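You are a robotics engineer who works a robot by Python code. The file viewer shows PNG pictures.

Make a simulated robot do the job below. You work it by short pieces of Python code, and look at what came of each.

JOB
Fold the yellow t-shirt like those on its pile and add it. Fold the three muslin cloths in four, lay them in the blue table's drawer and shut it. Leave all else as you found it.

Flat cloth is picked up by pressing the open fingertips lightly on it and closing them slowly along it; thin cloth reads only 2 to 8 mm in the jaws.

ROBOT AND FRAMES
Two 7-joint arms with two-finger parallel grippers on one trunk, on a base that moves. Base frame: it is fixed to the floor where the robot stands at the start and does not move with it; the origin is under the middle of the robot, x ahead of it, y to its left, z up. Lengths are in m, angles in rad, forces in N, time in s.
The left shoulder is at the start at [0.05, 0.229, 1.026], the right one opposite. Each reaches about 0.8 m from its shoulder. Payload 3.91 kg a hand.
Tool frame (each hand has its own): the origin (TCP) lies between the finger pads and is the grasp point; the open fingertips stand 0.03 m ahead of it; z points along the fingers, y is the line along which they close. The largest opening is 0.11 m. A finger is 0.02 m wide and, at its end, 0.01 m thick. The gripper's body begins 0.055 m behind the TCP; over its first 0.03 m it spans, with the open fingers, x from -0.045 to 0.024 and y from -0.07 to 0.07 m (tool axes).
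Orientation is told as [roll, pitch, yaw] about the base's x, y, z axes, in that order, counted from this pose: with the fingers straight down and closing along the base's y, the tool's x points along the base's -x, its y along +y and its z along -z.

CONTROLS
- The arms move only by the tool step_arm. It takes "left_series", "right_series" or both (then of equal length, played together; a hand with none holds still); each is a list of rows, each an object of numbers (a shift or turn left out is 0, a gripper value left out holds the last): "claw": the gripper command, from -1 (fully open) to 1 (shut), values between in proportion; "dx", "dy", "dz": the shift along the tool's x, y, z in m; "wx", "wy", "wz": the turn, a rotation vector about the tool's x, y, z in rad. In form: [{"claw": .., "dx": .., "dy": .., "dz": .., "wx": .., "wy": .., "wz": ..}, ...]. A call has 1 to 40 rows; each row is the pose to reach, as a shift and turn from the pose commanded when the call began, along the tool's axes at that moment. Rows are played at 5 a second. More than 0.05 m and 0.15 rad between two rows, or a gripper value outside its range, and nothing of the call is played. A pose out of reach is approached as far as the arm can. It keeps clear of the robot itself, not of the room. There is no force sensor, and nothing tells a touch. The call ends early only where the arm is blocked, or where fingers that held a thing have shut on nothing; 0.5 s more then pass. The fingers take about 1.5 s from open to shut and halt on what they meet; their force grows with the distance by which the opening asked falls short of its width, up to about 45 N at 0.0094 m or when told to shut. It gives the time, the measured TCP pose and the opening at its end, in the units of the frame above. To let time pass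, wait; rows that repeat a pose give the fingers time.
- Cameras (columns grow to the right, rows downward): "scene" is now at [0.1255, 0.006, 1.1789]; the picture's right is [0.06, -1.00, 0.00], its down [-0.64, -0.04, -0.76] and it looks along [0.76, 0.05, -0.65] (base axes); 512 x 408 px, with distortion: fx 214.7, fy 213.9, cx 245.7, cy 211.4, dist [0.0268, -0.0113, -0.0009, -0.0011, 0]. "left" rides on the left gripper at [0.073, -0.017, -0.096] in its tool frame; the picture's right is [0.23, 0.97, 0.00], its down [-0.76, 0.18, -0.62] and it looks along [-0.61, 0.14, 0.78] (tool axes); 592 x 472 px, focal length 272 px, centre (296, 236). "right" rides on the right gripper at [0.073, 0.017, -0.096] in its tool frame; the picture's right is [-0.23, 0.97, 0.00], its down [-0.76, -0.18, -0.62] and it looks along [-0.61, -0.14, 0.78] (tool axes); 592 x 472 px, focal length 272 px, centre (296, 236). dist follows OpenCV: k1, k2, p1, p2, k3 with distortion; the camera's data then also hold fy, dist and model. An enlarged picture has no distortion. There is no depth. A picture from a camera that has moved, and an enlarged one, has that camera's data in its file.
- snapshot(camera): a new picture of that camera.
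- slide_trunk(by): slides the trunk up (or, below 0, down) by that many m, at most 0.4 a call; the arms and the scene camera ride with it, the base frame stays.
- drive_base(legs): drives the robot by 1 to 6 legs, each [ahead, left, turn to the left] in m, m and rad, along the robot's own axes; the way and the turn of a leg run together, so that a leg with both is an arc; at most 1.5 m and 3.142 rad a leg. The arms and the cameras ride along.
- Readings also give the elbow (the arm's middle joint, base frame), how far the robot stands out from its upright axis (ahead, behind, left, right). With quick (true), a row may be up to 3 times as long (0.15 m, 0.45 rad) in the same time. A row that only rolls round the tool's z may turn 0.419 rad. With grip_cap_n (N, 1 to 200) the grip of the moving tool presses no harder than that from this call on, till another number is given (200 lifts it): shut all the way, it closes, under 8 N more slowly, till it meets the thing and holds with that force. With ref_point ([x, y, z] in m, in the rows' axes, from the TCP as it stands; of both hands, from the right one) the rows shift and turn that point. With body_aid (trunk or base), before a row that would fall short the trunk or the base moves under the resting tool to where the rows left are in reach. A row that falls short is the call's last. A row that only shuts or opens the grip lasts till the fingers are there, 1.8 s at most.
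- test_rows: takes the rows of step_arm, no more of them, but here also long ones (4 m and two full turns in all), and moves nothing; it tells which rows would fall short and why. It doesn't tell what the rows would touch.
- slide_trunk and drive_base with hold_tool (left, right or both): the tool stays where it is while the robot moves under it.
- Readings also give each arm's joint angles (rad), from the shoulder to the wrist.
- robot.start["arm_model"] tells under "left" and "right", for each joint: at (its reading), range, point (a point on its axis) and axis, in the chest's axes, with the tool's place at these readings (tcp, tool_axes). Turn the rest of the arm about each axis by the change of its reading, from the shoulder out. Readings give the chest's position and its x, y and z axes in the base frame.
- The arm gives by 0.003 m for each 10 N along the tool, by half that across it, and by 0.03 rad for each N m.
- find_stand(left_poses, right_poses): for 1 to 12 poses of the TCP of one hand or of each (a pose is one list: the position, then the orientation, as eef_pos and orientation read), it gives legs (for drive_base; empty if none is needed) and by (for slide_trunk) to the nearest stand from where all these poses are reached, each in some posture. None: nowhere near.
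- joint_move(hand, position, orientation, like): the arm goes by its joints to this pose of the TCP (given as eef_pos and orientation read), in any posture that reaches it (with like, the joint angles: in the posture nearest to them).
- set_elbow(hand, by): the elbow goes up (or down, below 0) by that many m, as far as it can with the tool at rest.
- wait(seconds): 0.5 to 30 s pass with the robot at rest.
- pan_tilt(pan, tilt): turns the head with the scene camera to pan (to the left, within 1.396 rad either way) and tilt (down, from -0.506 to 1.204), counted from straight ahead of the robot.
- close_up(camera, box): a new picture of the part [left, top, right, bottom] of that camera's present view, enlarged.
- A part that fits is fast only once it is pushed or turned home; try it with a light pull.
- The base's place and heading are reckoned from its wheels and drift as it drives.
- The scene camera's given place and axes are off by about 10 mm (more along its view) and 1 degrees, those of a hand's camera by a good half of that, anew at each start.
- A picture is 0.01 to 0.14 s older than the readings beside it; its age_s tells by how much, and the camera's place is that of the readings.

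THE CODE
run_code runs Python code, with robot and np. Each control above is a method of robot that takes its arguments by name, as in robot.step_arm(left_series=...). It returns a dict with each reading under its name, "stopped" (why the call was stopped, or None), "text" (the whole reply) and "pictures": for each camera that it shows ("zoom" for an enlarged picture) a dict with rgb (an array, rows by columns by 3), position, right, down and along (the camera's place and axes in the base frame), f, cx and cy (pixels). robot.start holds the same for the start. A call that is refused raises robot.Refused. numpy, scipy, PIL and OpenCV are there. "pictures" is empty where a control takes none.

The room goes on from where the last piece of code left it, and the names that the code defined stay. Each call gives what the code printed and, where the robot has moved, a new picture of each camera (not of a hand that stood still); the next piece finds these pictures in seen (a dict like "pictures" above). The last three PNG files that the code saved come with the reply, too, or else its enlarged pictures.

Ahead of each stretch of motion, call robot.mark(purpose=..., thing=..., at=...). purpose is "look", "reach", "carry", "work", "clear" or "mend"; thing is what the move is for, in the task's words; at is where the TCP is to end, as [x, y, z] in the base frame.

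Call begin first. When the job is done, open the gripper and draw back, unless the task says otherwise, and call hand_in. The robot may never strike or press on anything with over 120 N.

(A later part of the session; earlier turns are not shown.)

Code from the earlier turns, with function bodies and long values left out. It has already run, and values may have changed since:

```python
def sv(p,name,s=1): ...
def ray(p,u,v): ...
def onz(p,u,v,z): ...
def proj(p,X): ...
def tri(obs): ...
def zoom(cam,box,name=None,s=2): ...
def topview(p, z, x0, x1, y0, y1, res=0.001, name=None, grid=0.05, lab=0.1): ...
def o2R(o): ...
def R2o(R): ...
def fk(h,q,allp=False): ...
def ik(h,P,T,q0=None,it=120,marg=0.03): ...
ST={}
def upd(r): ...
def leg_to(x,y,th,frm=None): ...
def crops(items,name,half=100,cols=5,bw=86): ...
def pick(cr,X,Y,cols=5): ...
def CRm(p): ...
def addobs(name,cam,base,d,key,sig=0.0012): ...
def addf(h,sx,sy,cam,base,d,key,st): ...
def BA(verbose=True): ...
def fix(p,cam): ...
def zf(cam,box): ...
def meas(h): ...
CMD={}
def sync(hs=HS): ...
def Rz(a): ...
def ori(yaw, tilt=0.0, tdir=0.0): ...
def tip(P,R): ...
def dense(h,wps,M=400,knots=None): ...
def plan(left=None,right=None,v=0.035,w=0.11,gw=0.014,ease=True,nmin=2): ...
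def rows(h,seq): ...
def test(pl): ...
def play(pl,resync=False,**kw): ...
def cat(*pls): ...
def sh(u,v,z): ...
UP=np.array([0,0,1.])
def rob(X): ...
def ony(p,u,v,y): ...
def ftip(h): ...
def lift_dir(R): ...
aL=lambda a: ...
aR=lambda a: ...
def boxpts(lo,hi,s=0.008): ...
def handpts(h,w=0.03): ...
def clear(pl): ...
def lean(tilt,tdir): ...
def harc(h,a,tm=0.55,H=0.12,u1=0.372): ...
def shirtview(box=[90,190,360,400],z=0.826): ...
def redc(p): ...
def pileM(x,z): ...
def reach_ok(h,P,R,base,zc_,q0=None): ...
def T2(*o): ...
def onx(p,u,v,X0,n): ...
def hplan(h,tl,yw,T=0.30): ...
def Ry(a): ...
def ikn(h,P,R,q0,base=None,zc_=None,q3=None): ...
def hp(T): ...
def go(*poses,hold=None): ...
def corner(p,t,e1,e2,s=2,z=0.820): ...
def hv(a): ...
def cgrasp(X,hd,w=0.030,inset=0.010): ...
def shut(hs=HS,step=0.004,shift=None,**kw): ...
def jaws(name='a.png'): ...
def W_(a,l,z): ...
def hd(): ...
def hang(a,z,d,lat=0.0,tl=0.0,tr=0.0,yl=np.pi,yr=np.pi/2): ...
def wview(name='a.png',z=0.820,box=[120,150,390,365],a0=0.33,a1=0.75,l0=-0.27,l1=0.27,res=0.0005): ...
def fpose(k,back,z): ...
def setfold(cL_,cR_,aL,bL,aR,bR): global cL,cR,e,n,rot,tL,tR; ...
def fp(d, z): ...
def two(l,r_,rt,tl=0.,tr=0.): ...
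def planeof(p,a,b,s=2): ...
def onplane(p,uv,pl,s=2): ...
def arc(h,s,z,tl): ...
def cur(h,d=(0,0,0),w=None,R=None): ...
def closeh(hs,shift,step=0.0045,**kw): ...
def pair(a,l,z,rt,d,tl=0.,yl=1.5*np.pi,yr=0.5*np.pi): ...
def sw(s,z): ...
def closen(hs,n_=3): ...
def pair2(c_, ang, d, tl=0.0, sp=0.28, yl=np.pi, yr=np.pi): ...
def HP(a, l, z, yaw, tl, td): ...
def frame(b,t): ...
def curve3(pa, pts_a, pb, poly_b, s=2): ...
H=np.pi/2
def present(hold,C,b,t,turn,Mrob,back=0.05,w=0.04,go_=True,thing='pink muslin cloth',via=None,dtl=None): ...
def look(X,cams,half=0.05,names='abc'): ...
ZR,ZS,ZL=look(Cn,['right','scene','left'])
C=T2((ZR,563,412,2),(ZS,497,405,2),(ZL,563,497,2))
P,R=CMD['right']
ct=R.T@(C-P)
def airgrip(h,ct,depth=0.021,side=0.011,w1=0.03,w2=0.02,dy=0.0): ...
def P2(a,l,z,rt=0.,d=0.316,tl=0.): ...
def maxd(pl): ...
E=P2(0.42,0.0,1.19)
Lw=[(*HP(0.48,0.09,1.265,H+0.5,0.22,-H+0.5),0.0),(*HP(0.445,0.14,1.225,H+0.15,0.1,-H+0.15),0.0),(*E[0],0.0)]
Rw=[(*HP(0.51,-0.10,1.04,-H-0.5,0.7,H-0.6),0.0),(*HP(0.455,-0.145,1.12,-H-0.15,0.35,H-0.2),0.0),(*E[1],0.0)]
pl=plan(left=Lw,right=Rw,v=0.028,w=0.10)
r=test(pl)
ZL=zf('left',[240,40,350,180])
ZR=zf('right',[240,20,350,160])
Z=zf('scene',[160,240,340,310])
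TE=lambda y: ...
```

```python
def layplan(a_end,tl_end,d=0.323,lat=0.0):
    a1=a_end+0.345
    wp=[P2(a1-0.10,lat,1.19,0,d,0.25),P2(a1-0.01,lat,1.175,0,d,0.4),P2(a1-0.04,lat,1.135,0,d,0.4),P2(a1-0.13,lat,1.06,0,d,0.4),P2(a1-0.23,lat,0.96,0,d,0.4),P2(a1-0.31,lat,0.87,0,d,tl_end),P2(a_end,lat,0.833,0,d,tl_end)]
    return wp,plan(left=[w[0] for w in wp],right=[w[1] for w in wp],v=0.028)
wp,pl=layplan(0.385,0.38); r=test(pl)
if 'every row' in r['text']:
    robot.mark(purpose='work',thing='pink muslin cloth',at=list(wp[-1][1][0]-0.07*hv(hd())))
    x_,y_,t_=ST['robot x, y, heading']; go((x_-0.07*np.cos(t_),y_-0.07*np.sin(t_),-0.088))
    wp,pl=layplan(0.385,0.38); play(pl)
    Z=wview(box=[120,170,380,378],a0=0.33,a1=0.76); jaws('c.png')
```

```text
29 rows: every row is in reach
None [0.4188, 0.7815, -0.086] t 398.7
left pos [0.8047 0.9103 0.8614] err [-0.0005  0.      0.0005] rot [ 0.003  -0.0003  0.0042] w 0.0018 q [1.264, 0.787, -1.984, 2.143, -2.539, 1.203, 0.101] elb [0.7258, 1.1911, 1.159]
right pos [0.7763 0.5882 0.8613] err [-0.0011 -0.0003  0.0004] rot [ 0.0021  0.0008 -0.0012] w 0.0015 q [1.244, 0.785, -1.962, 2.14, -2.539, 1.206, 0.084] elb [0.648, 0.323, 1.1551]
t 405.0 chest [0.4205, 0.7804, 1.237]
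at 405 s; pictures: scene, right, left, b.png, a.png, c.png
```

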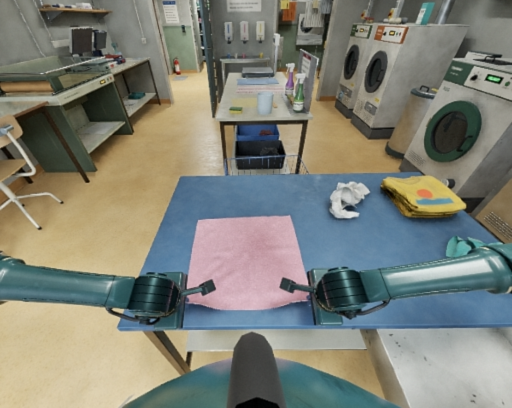

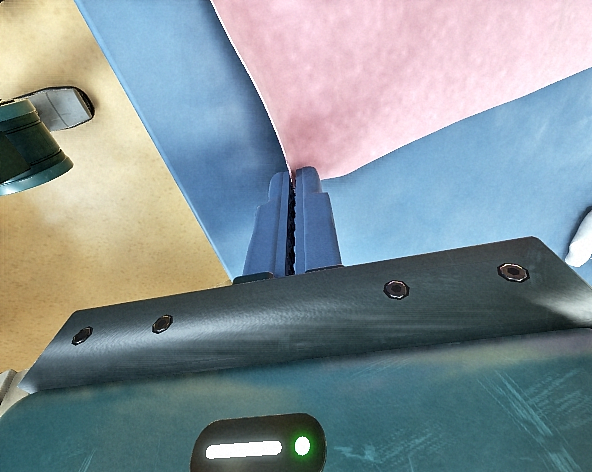

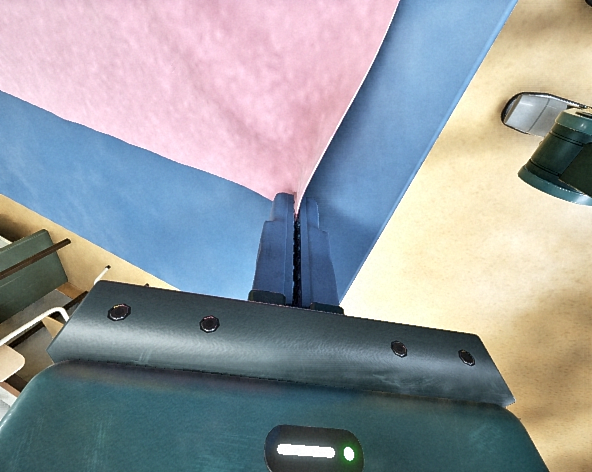

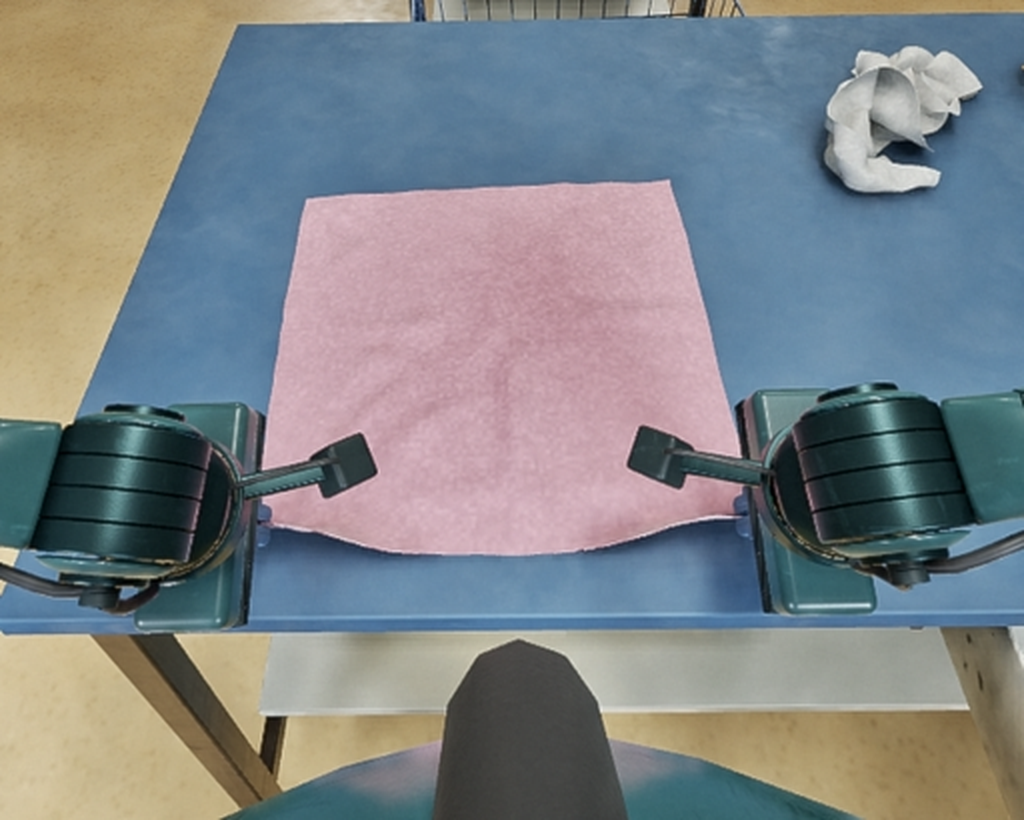

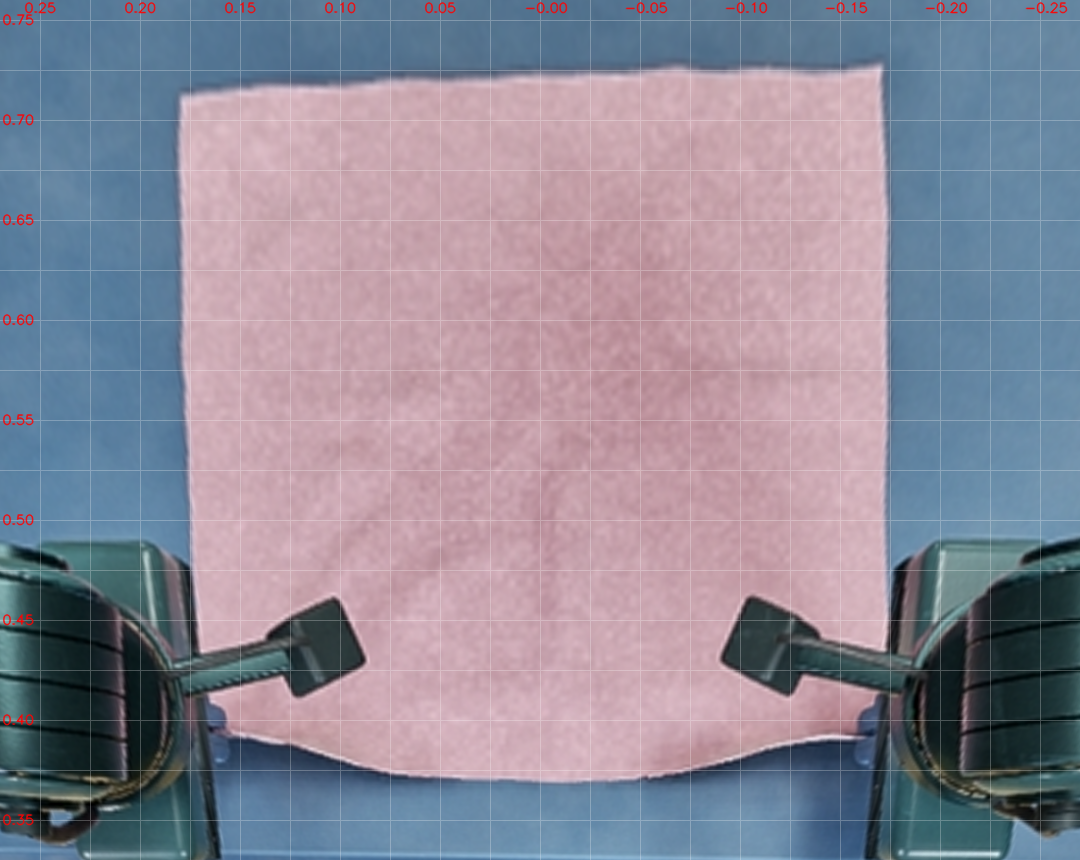

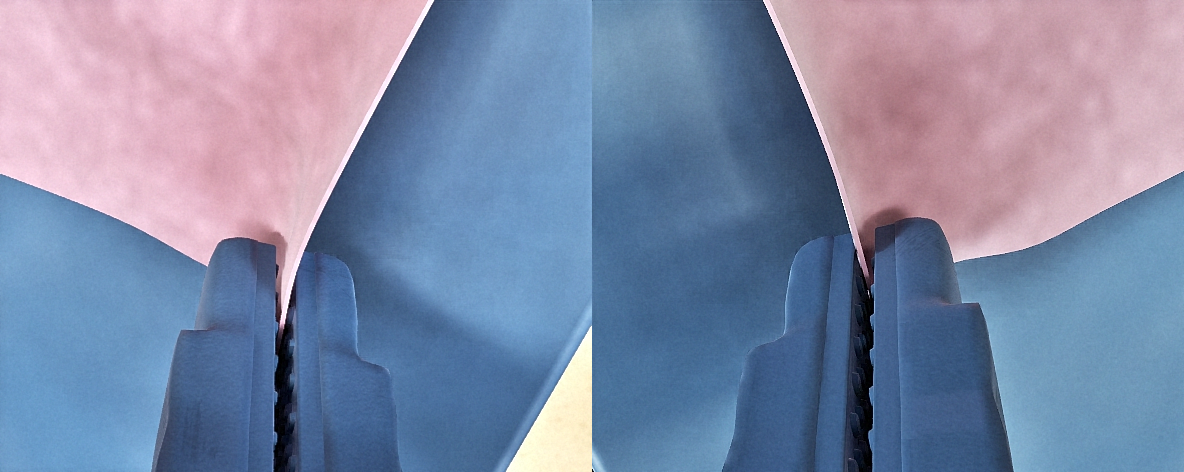

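```python
d_=0.323
wp=[(P2(0.372,0,0.831,0,d_,0.32),0.028),(P2(0.364,0,0.836,0,d_,0.25),0.04),(P2(0.38,0,0.872,0,d_,0.15),0.048),(P2(0.47,0,0.885,0.02,0.328,0.0),0.056),(P2(0.544,0.001,0.868,0.03,0.328,0.0),0.056)]
pl=plan(left=[(*w[0],g) for w,g in wp],right=[(*w[1],g) for w,g in wp],v=0.026,gw=0.009)
r=test(pl)
if 'every row' in r['text']:
    robot.mark(purpose='reach',thing='pink muslin cloth',at=list(wp[-1][0][1][0]-0.05*UP))
    play(pl); Z=wview(box=[120,170,380,378],a0=0.33,a1=0.76)
```

```text
15 rows: every row is in reach
left pos [0.9691 0.9    0.8988] err [-0.0008  0.0005  0.0008] rot [-0.004   0.0002  0.0002] w 0.0558 q [1.396, 0.501, -1.778, 1.286, -1.637, 1.246, -0.726] elb [0.7772, 1.1112, 1.185]
right pos [0.9507 0.5722 0.8985] err [-0.0008  0.0002  0.0005] rot [-0.0028  0.0042 -0.0012] w 0.057 q [1.384, 0.456, -1.756, 1.215, -1.639, 1.269, -0.815] elb [0.7202, 0.4049, 1.1811]
t 408.5 chest [0.4204, 0.7804, 1.2372]
at 408 s; pictures: scene, right, left, b.png, a.png
```

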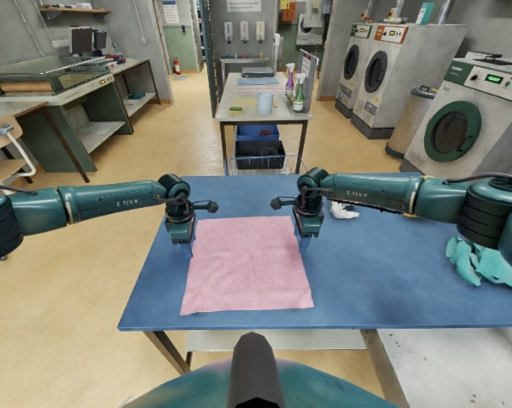

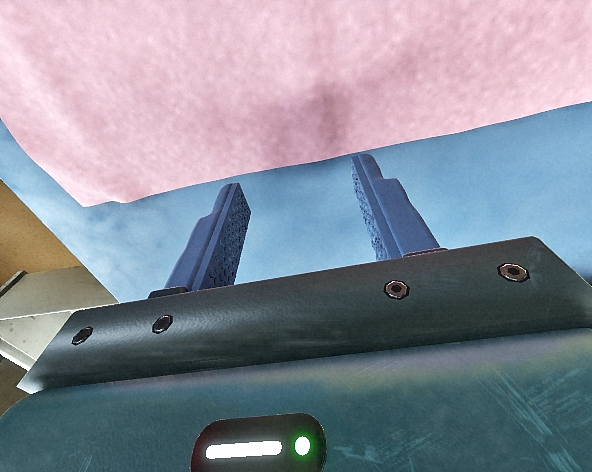

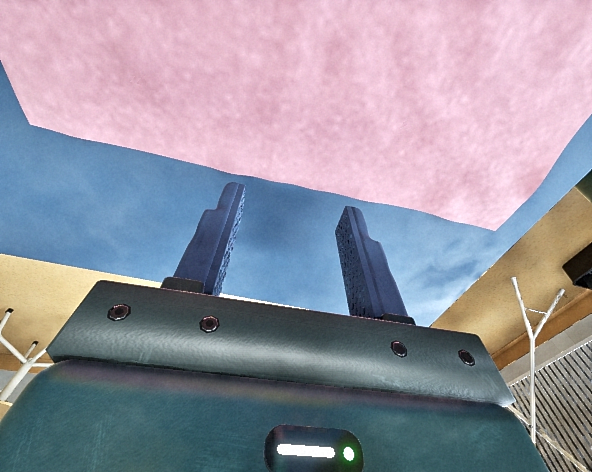

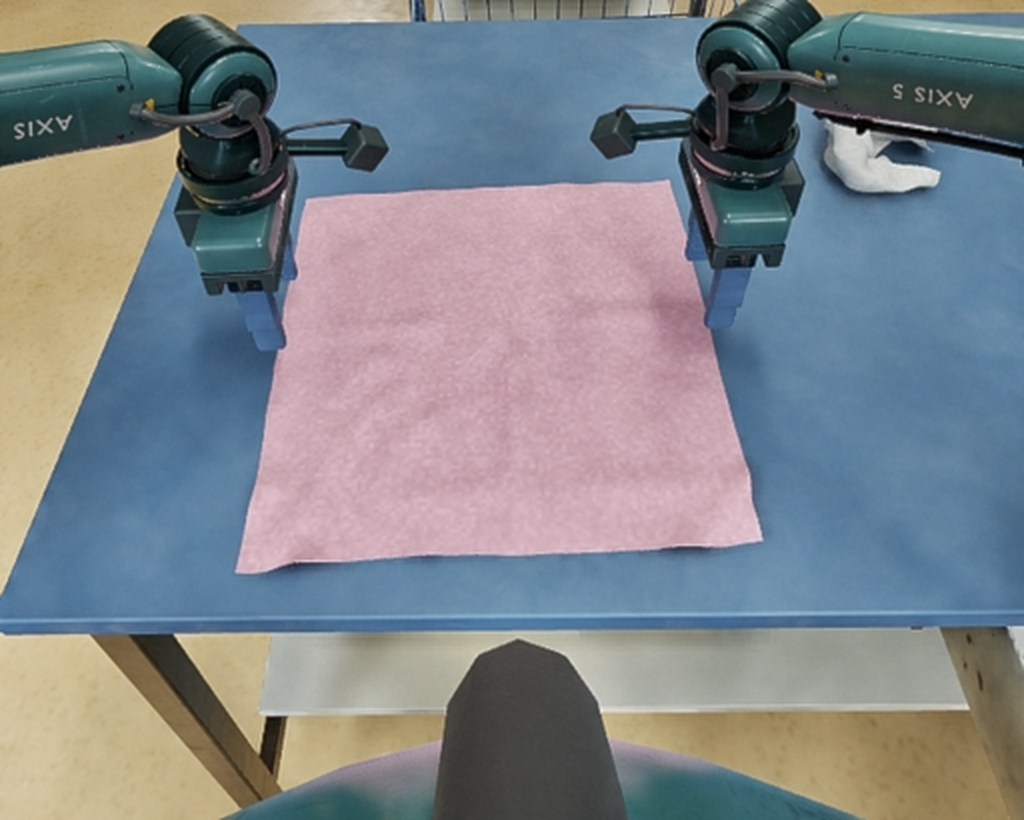

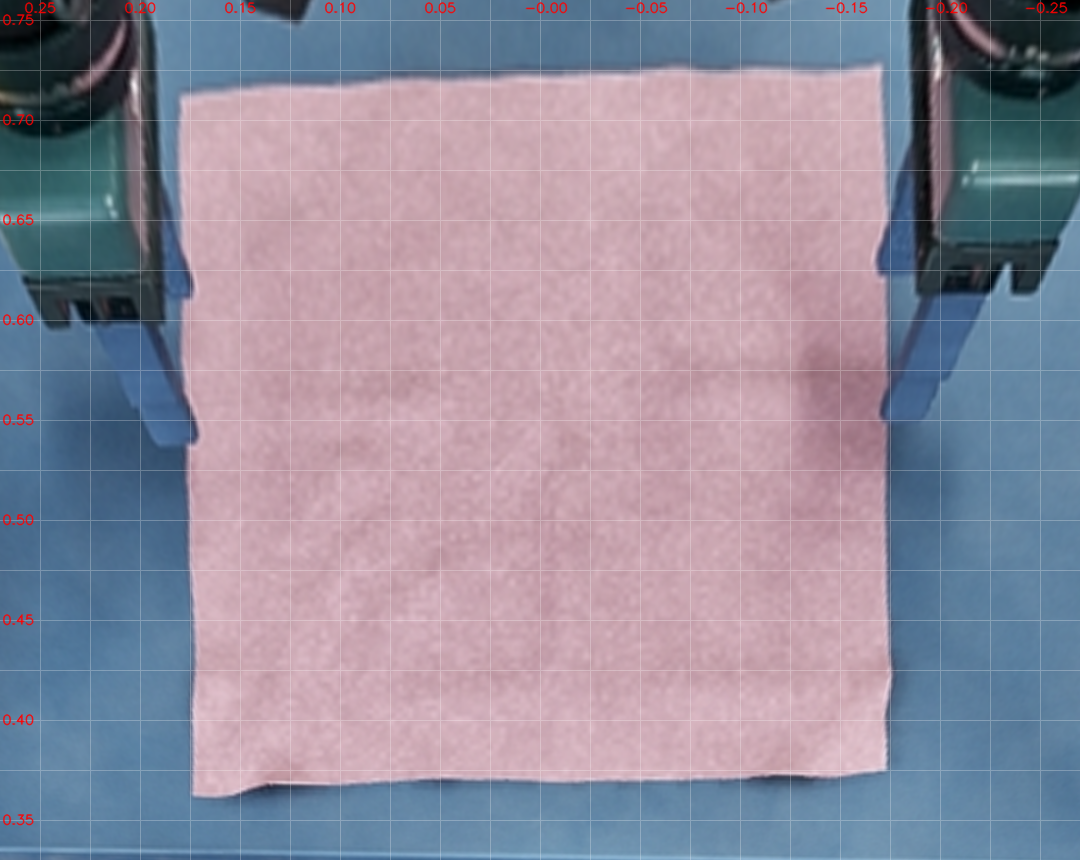

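```python
pL=fix(seen['left'],'left'); pR=fix(seen['right'],'right')
for uv in[(30,125),(495,230),(260,178)]: print('L',uv,rob(onz(pL,*uv,0.8205)))
for uv in[(84,206),(300,165),(592,101)]: print('R',uv,rob(onz(pR,*uv,0.8205)))
def pinch(tg,w=0.056,steps=(0.04,0.022,0.0),thing='pink muslin cloth'):
    # tg: hand -> (fingertip point, R)
    pl=plan(**{h:[(tip(X+0.012*UP,R),R,w),(tip(X,R),R,w)] for h,(X,R) in tg.items()},v=0.014)
    r=test(pl); c_=clear(pl)
    if 'every row' not in r['text'] or c_<0.015: return
    robot.mark(purpose='reach',thing=thing,at=list(tip(*list(tg.values())[0]))); play(pl)
    robot.mark(purpose='work',thing=thing,at=list(tip(*list(tg.values())[0])))
    play({h:[(CMD[h][0],CMD[h][1],g) for g in steps] for h in tg}); jaws()
Rl=ori(hd()+H+0.035); Rr=ori(hd()-H+0.035)
pinch({'left':(W_(0.537,0.165,0.8183),Rl),'right':(W_(0.550,-0.161,0.8175),Rr)})
```

```text
L (30, 125) [0.7086 0.1787 0.8205]
L (495, 230) [0.3633 0.1721 0.8205]
L (260, 178) [0.5604 0.1767 0.8205]
R (84, 206) [ 0.3784 -0.1705  0.8205]
R (300, 165) [ 0.5475 -0.1716  0.8205]
R (592, 101) [ 0.7243 -0.1675  0.8205]
6 rows: every row is in reach
hand-hand min 0.122 (end 0.122), lowest body z 0.903
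left pos [0.9671 0.9001 0.85  ] err [-0.0006  0.0003  0.0017] rot [-0.003   0.0002 -0.0038] w 0.0558 q [1.33, 0.456, -1.831, 1.199, -1.648, 1.15, -0.75] elb [0.777, 1.0982, 1.163]
right pos [0.9526 0.5736 0.8481] err [-0.     -0.0003  0.0006] rot [-0.0029  0.0021  0.0008] w 0.056 q [1.295, 0.4, -1.772, 1.096, -1.667, 1.187, -0.867] elb [0.7211, 0.421, 1.153]
t 410.5 chest [0.42, 0.7806, 1.2365]
left pos [0.967  0.8996 0.8503] err [-0.0007 -0.0002  0.002 ] rot [-0.0002 -0.004   0.0042] w 0.002 q [1.33, 0.454, -1.833, 1.201, -1.653, 1.152, -0.737] elb [0.777, 1.0982, 1.163]
right pos [0.9521 0.5735 0.8482] err [-0.0005 -0.0004  0.0007] rot [-0.001   0.      0.0028] w 0.002 q [1.295, 0.401, -1.772, 1.103, -1.669, 1.185, -0.864] elb [0.7209, 0.42, 1.153]
t 417.4 chest [0.4199, 0.7805, 1.2365]
at 417 s; pictures: scene, right, left, a.png
```

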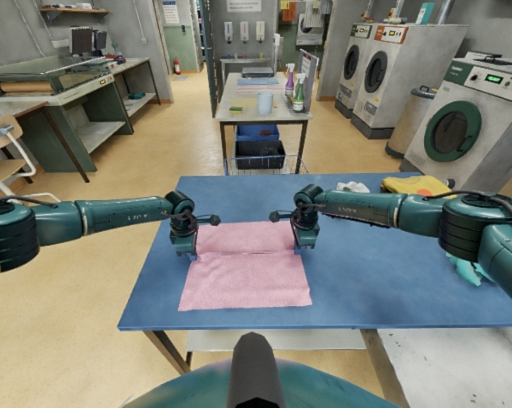

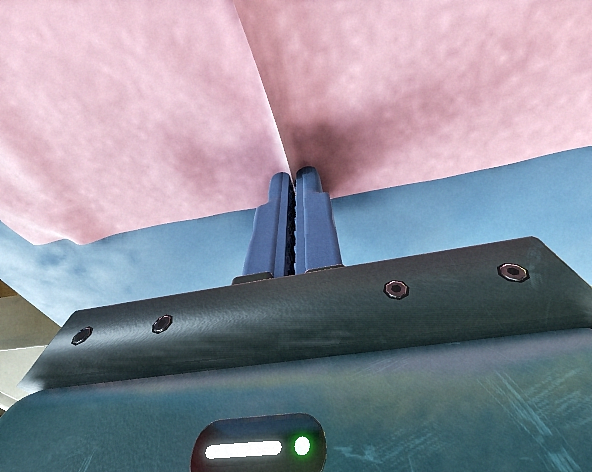

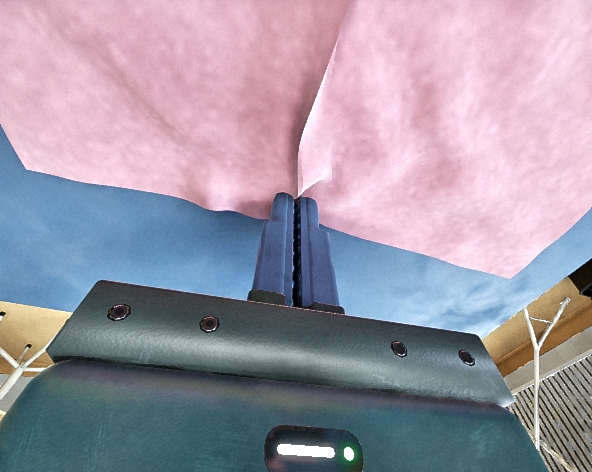

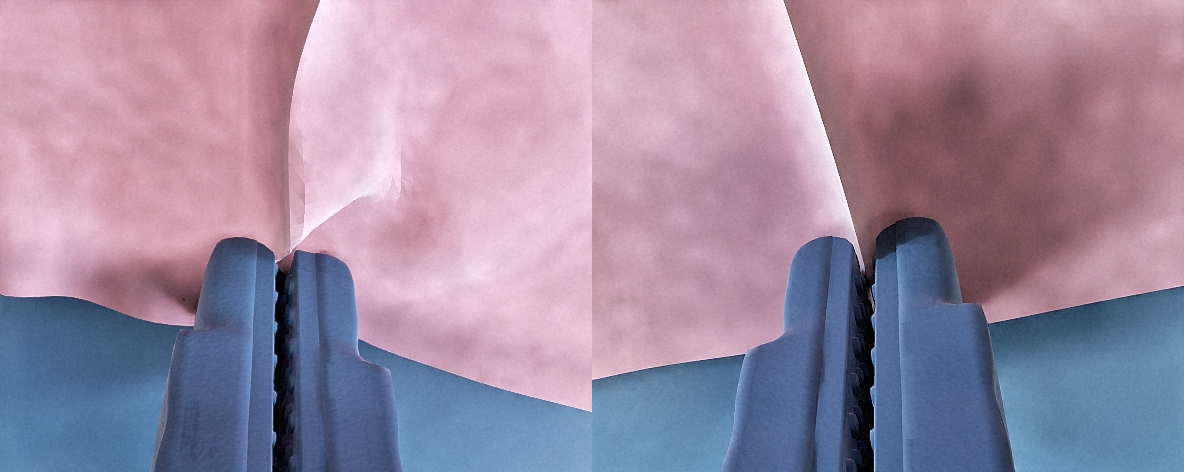

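```python
pL=fix(seen['left'],'left'); pR=fix(seen['right'],'right')
Z=wview(box=[120,170,380,378],a0=0.33,a1=0.76)
print(rob(onz(pL,25,170,0.8205)),rob(onz(pL,511,278,0.8205)),rob(onz(pR,37,245,0.8205)))
def halffold(thing,a_end=0.41,tl=0.42):
    gl,gr=rob(ftip('left')),rob(ftip('right')); m=(gl+gr)/2; d=np.linalg.norm((gl-gr)[:2])+0.001; rt=np.arctan2(*(gl-gr)[[1,0]])-H
    a1=a_end+0.18
    wp=[P2(m[0],m[1],0.89,rt,d),P2((m[0]*2+a1)/3,m[1],0.97,rt*0.7,d),P2(a1,m[1],1.012,rt*0.3,d,0.05)]
    pl=plan(left=[w[0] for w in wp],right=[w[1] for w in wp],v=0.026); r=test(pl)
    if 'every row' not in r['text']: return
    robot.mark(purpose='work',thing=thing,at=list(P2(a_end,m[1],0.833,0,d,tl)[1][0])); play(pl)
    wp=[P2(a1-0.035,m[1],0.98,0,d,0.12),P2(a1-0.09,m[1],0.928,0,d,0.25),P2(a1-0.148,m[1],0.866,0,d,tl-0.06),P2(a_end,m[1],0.833,0,d,tl)]
    pl=plan(left=[w[0] for w in wp],right=[w[1] for w in wp],v=0.022); r=test(pl)
    if 'every row' not in r['text']: return
    play(pl); return d,m[1]
d_,l_=halffold('pink muslin cloth')
Z=wview(box=[120,170,380,378],a0=0.33,a1=0.70); jaws('c.png')
```

```text
[0.6767 0.1801 0.8205] [0.3738 0.1791 0.8205] [ 0.3853 -0.1673  0.8205]
10 rows: every row is in reach
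left pos [1.0161 0.896  1.0428] err [-0.0011 -0.0001  0.0008] rot [ 0.0004  0.005  -0.0028] w 0.0018 q [1.632, 0.463, -1.693, 1.185, -1.515, 1.468, -0.84] elb [0.7859, 1.0989, 1.2509]
right pos [0.9925 0.5698 1.0422] err [-0.0005  0.0001  0.0002] rot [-0.0031 -0.0018  0.0048] w 0.002 q [1.618, 0.433, -1.674, 1.155, -1.534, 1.473, -0.867] elb [0.7292, 0.4112, 1.2478]
t 420.2 chest [0.4204, 0.7805, 1.2364]
14 rows: every row is in reach
left pos [0.828  0.9124 0.8607] err [-0.0011  0.0001  0.0003] rot [0.0003 0.003  0.0042] w 0.0018 q [1.274, 0.784, -1.981, 2.087, -2.553, 1.161, 0.079] elb [0.7282, 1.19, 1.1618]
right pos [0.8005 0.5857 0.8603] err [-0.0005 -0.0006 -0.0001] rot [ 0.0003  0.003  -0.0002] w 0.002 q [1.262, 0.766, -1.965, 2.077, -2.552, 1.168, 0.07] elb [0.654, 0.328, 1.158]
t 423.6 chest [0.4203, 0.7806, 1.2375]
at 424 s; pictures: scene, right, left, b.png, a.png, c.png
```

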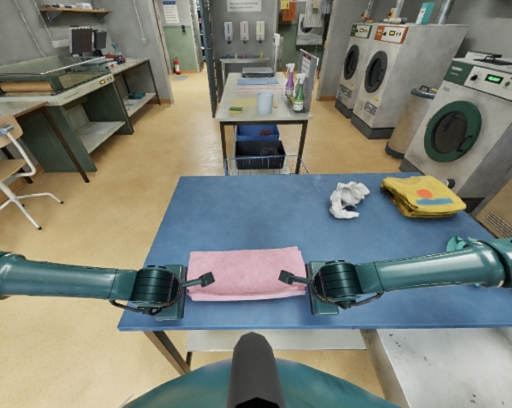

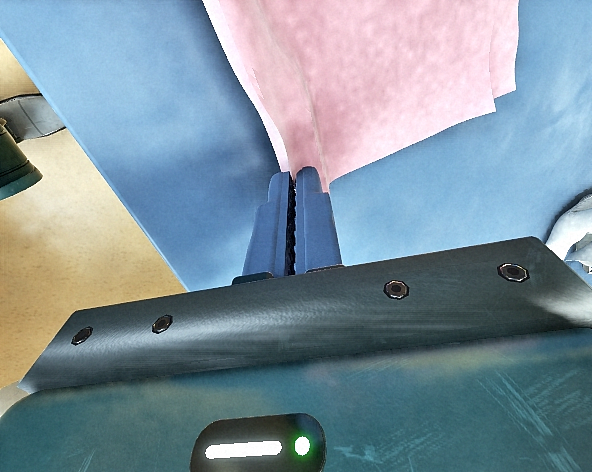

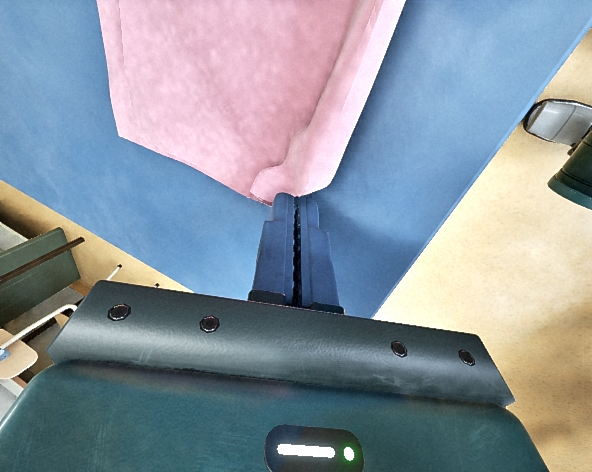

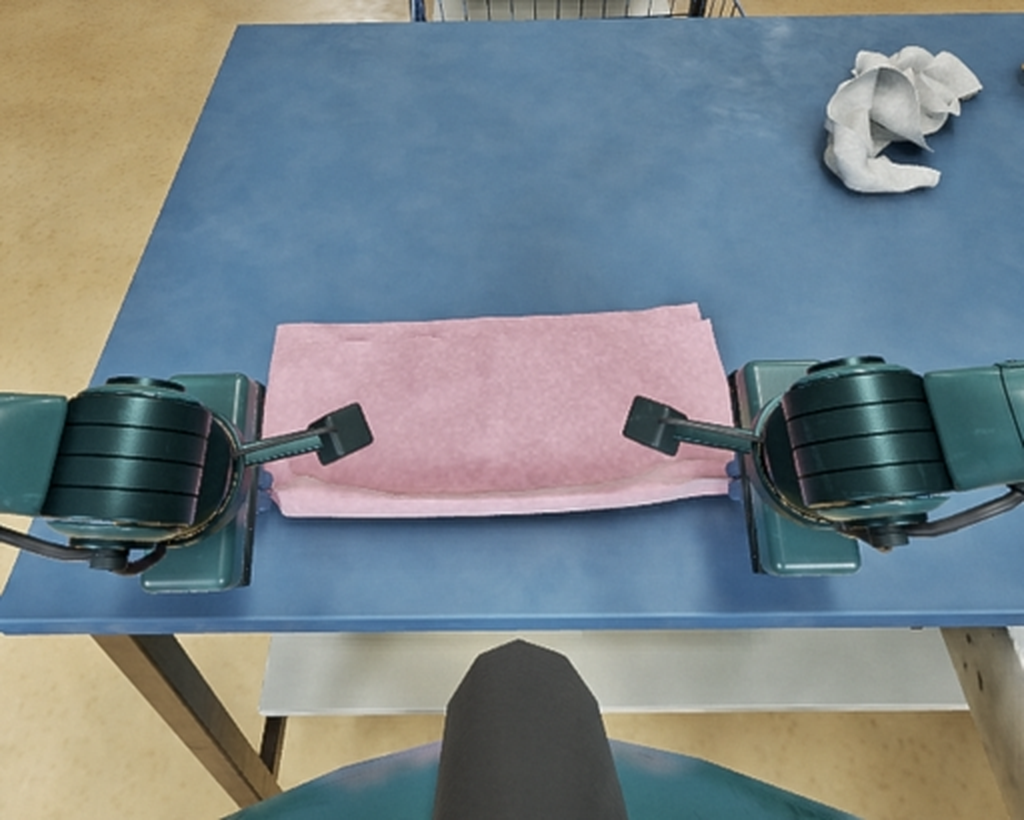

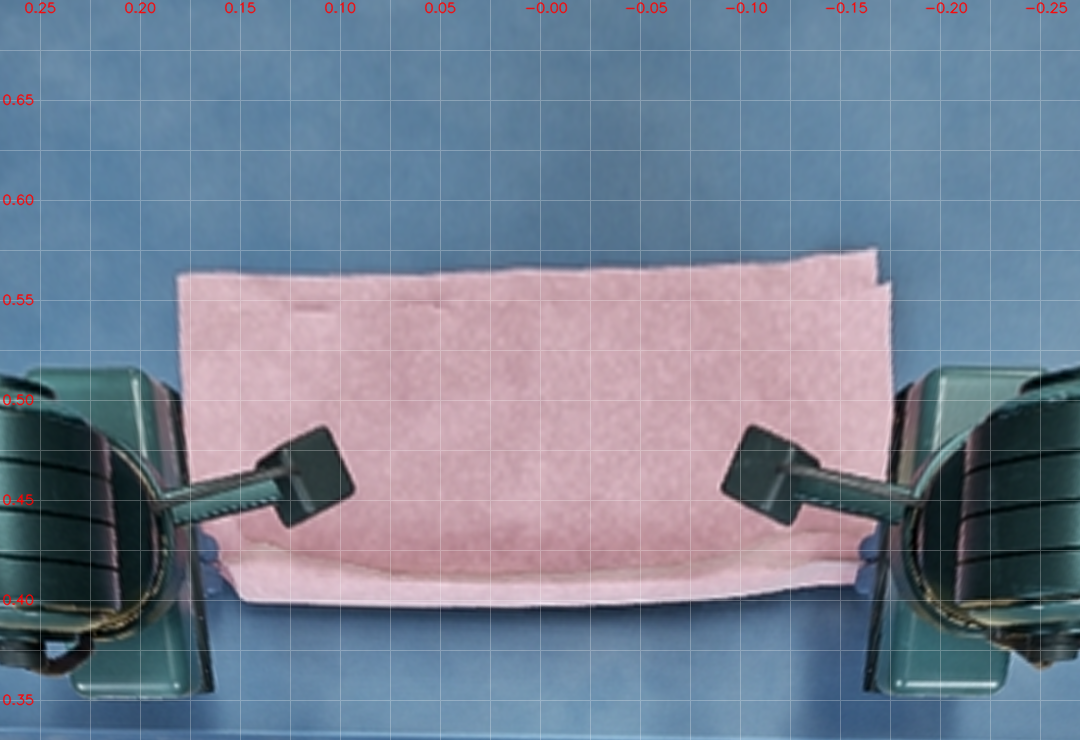

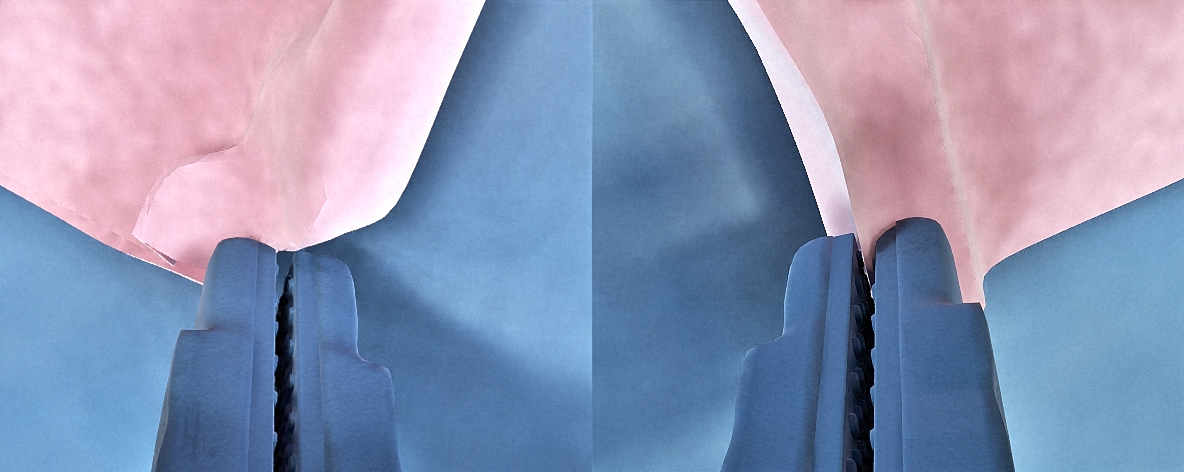

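```python
def release_to_second(d,lat,a_end=0.41,an=0.405,af=0.53):
    A=[(P2(a_end-0.014,lat,0.831,0,d,0.34),0.028),(P2(a_end-0.022,lat,0.837,0,d,0.26),0.04),(P2(a_end-0.015,lat,0.872,0,d,0.15),0.048)]
    Lw=[(*w[0],g) for w,g in A]+[(*HP(an-0.005,lat+0.10,0.888,H*0.55,0.05,0),0.054),(*HP(an-0.01,lat,0.875,0,0,0),0.056)]
    Rw=[(*w[1],g) for w,g in A]+[(*HP(af-0.02,lat-0.11,0.888,-H*1.45,0.05,0),0.054),(*HP(af+0.005,lat,0.875,-np.pi,0,0),0.056)]
    pl=plan(left=Lw,right=Rw,v=0.028,gw=0.009,w=0.13); r=test(pl); c_=clear(pl)
    return pl,'every row' in r['text'] and c_>0.02,Rw[-1][0]
pl,ok,at_=release_to_second(d_,l_)
if ok:
    robot.mark(purpose='reach',thing='pink muslin cloth',at=list(at_-0.055*UP))
    play(pl); Z=wview(box=[120,170,380,378],a0=0.33,a1=0.70)
```

```text
20 rows: every row is in reach
hand-hand min 0.017 (end 0.050), lowest body z 0.883
at 424 s; pictures: scene
```

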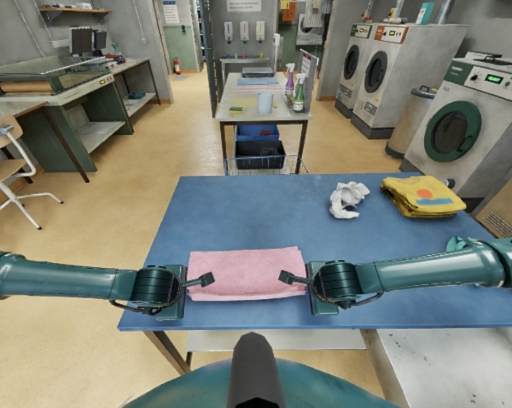

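```python
def release_to_second(d,lat,a_end=0.41,an=0.405,af=0.53):
    A=[(P2(a_end-0.014,lat,0.831,0,d,0.34),0.028),(P2(a_end-0.022,lat,0.837,0,d,0.26),0.04),(P2(a_end-0.015,lat,0.872,0,d,0.15),0.048)]
    Lw=[(*w[0],g) for w,g in A]+[(*HP(an-0.012,lat+0.10,0.888,H*0.33,0.03,0),0.054),(*HP(an-0.01,lat,0.875,0,0,0),0.056)]
    Rw=[(*w[1],g) for w,g in A]+[(*HP(af,lat-0.11,0.888,-H*1.65,0.03,0),0.054),(*HP(af+0.005,lat,0.875,-np.pi,0,0),0.056)]
    pl=plan(left=Lw,right=Rw,v=0.028,gw=0.009,w=0.13); r=test(pl); c_=clear(pl)
    return pl,'every row' in r['text'] and c_>0.02,Rw[-1][0]
pl,ok,at_=release_to_second(d_,l_)
if ok:
    robot.mark(purpose='reach',thing='pink muslin cloth',at=list(at_-0.055*UP))
    play(pl); Z=wview(box=[120,170,380,378],a0=0.33,a1=0.70)
```

```text
20 rows: every row is in reach
hand-hand min 0.030 (end 0.050), lowest body z 0.883
left pos [0.8125 0.7501 0.9052] err [0.0002 0.0005 0.0002] rot [ 0.0002  0.002  -0.003 ] w 0.0542 q [1.491, 0.229, -1.937, 1.691, -1.702, 1.201, -1.641] elb [0.798, 1.0289, 1.206]
right pos [0.951  0.7367 0.9042] err [-0.0008 -0.0008 -0.0008] rot [-0.0018  0.0022  0.0004] w 0.057 q [1.325, 0.056, -1.655, 0.998, -1.728, 1.36, 0.967] elb [0.75, 0.524, 1.1608]
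t 428.7 chest [0.4204, 0.7804, 1.238]
at 429 s; pictures: scene, right, left, b.png, a.png
```

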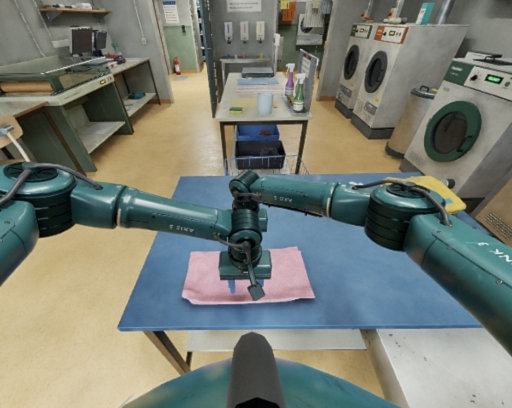

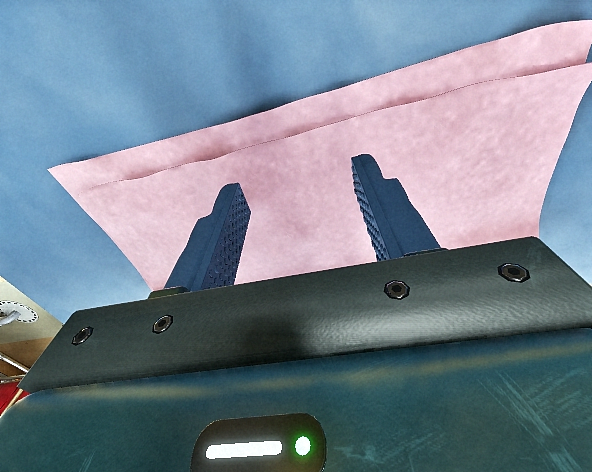

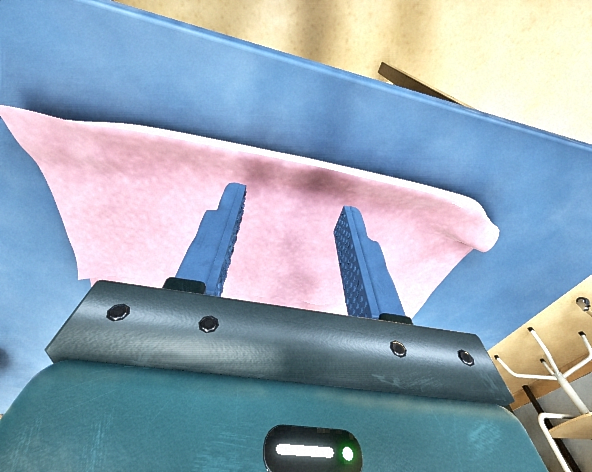

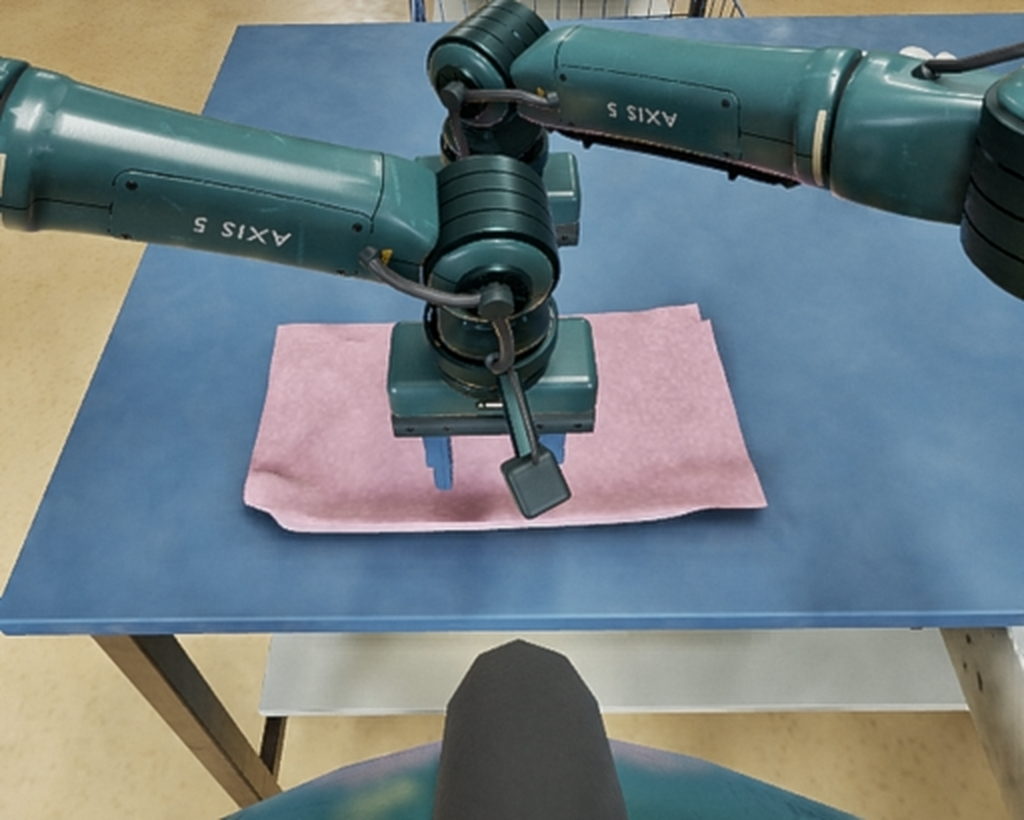

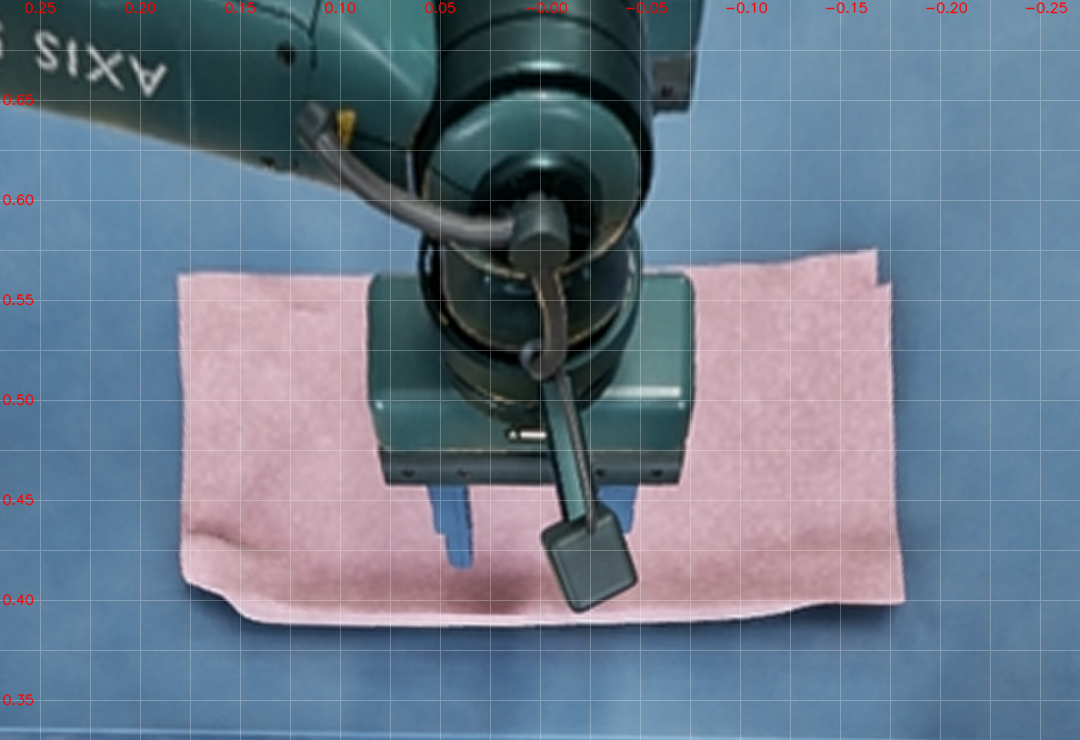

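```python
pL=fix(seen['left'],'left'); pR=fix(seen['right'],'right')
for uv in[(48,169),(300,133),(290,102),(592,20),(592,62)]: print('R',uv,rob(onz(pR,*uv,0.822)))
print('fold',rob(onz(pL,300,155,0.828)))
Rn=ori(hd()+0.02); Rf=ori(hd()-np.pi+0.02)
pinch({'left':(W_(0.402,0.002,0.8192),Rn),'right':(W_(0.533,0.0045,0.8182),Rf)})
```

```text
R (48, 169) [0.5626 0.1776 0.822 ]
R (300, 133) [ 0.5452 -0.0021  0.822 ]
R (290, 102) [ 0.5647 -0.0003  0.822 ]
R (592, 20) [ 0.5659 -0.1629  0.822 ]
R (592, 62) [ 0.545  -0.1707  0.822 ]
fold [0.3806 0.004  0.828 ]
6 rows: every row is in reach
hand-hand min 0.041 (end 0.041), lowest body z 0.903
left pos [0.8201 0.7492 0.8515] err [0.0008 0.0002 0.0023] rot [-0.002   0.0001 -0.004 ] w 0.0542 q [1.388, 0.188, -1.986, 1.564, -1.768, 1.126, -1.665] elb [0.794, 1.018, 1.174]
right pos [0.9494 0.7399 0.849 ] err [-0.0006 -0.0003  0.0008] rot [-0.002   0.0001 -0.0006] w 0.056 q [1.23, -0.005, -1.689, 0.859, -1.763, 1.267, 0.894] elb [0.7421, 0.5441, 1.133]
t 430.6 chest [0.4199, 0.7805, 1.2381]
left pos [0.8204 0.7489 0.853 ] err [ 0.0011 -0.0001  0.0038] rot [-0.0031 -0.0018 -0.    ] w 0.0063 q [1.388, 0.192, -1.984, 1.566, -1.766, 1.126, -1.663] elb [0.7942, 1.0188, 1.1741]
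right pos [0.9489 0.741  0.8509] err [-0.0011  0.0008  0.0027] rot [0.     0.     0.0034] w 0.003 q [1.234, -0.005, -1.688, 0.862, -1.759, 1.269, 0.892] elb [0.7421, 0.5441, 1.133]
t 441.6 chest [0.4196, 0.7805, 1.238]
at 442 s; pictures: scene, right, left, a.png
```

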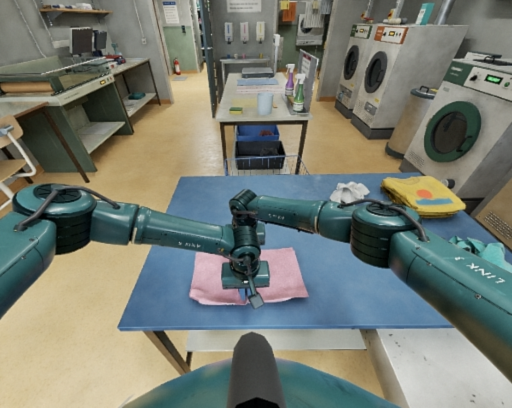

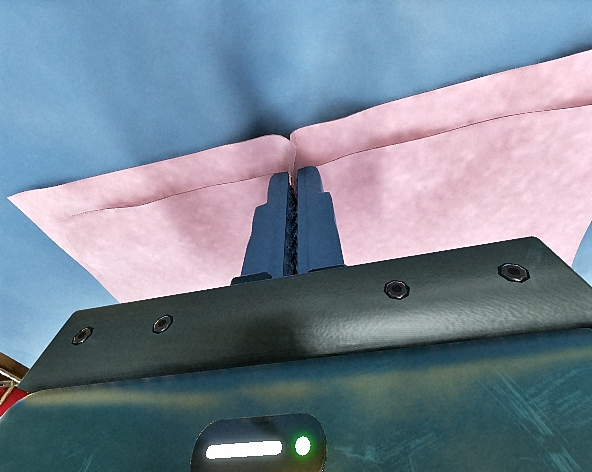

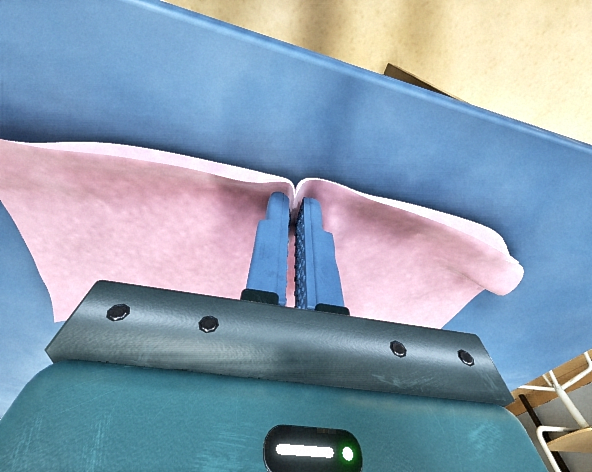

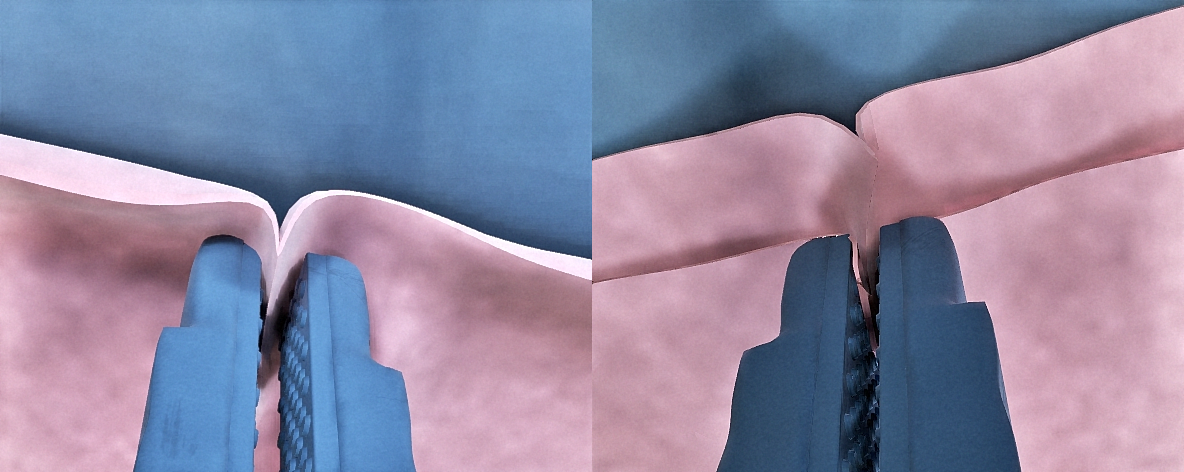

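```python
GN,GF=ftip('left'),ftip('right'); D2=np.linalg.norm((GF-GN)[:2])+0.001
DP0=np.array([0.417,0.247,0.]); DA=-0.088
def DW(u,v,z): return DP0+u*hv(DA)+v*hv(DA+H)+z*UP
def Q2(c_,ang,d,tl=0.): return pair2(c_,ang,d,tl,sp=0.,yl=0.,yr=-np.pi)
SD=(0.425,0.735,-1.25)
def asif(X,S):   # world point that lands on X once the base stands at S
    a,l,z=Rz(-S[2])@(np.array(X)-np.array([S[0],S[1],0])); return W_(a,l,z)
c0=(GN+GF)/2; c0[2]=0.82; a0=np.arctan2(*(GF-GN)[[1,0]])
c1=asif(DW(0.235,0.05,1.035),SD); a1=DA-H-SD[2]+hd(); print(rob(c1),a1-hd())
wp=[Q2(c0+0.06*UP,a0,D2),Q2(c0+0.14*UP+0.15*(c1-c0)*[1,1,0],a0+0.2*(a1-a0),D2),Q2(c1,a1,D2)]
pl=plan(left=[w[0] for w in wp],right=[w[1] for w in wp],v=0.025)
r=test(pl); clear(pl)
if 'every row' in r['text']:
    robot.mark(purpose='work',thing='pink muslin cloth',at=list(wp[-1][1][0]))
    play(pl)
    ZL=zf('left',[220,70,380,230]); ZR=zf('right',[220,60,380,220]); sv(np.hstack([ZL['rgb'],ZR['rgb']]),'a.png',1.3)
```

```text
[0.5081 0.074  1.035 ] -0.40879632679489664
12 rows: every row is in reach
hand-hand min 0.041 (end 0.042), lowest body z 0.912
left pos [0.8737 0.8431 1.0664] err [0.0006 0.0001 0.0014] rot [-0.0037 -0.0026 -0.0042] w 0.0025 q [1.761, 0.552, -1.747, 1.778, -1.429, 1.461, -2.347] elb [0.7719, 1.126, 1.2861]
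right pos [0.9876 0.7812 1.0643] err [-0.0017  0.0009 -0.0007] rot [-0.0008  0.0027 -0.0028] w 0.003 q [1.585, -0.154, -1.522, 0.702, -1.595, 1.614, 1.264] elb [0.758, 0.588, 1.243]
t 444.6 chest [0.4203, 0.7803, 1.2371]
at 445 s; pictures: scene, right, left, a.png
```

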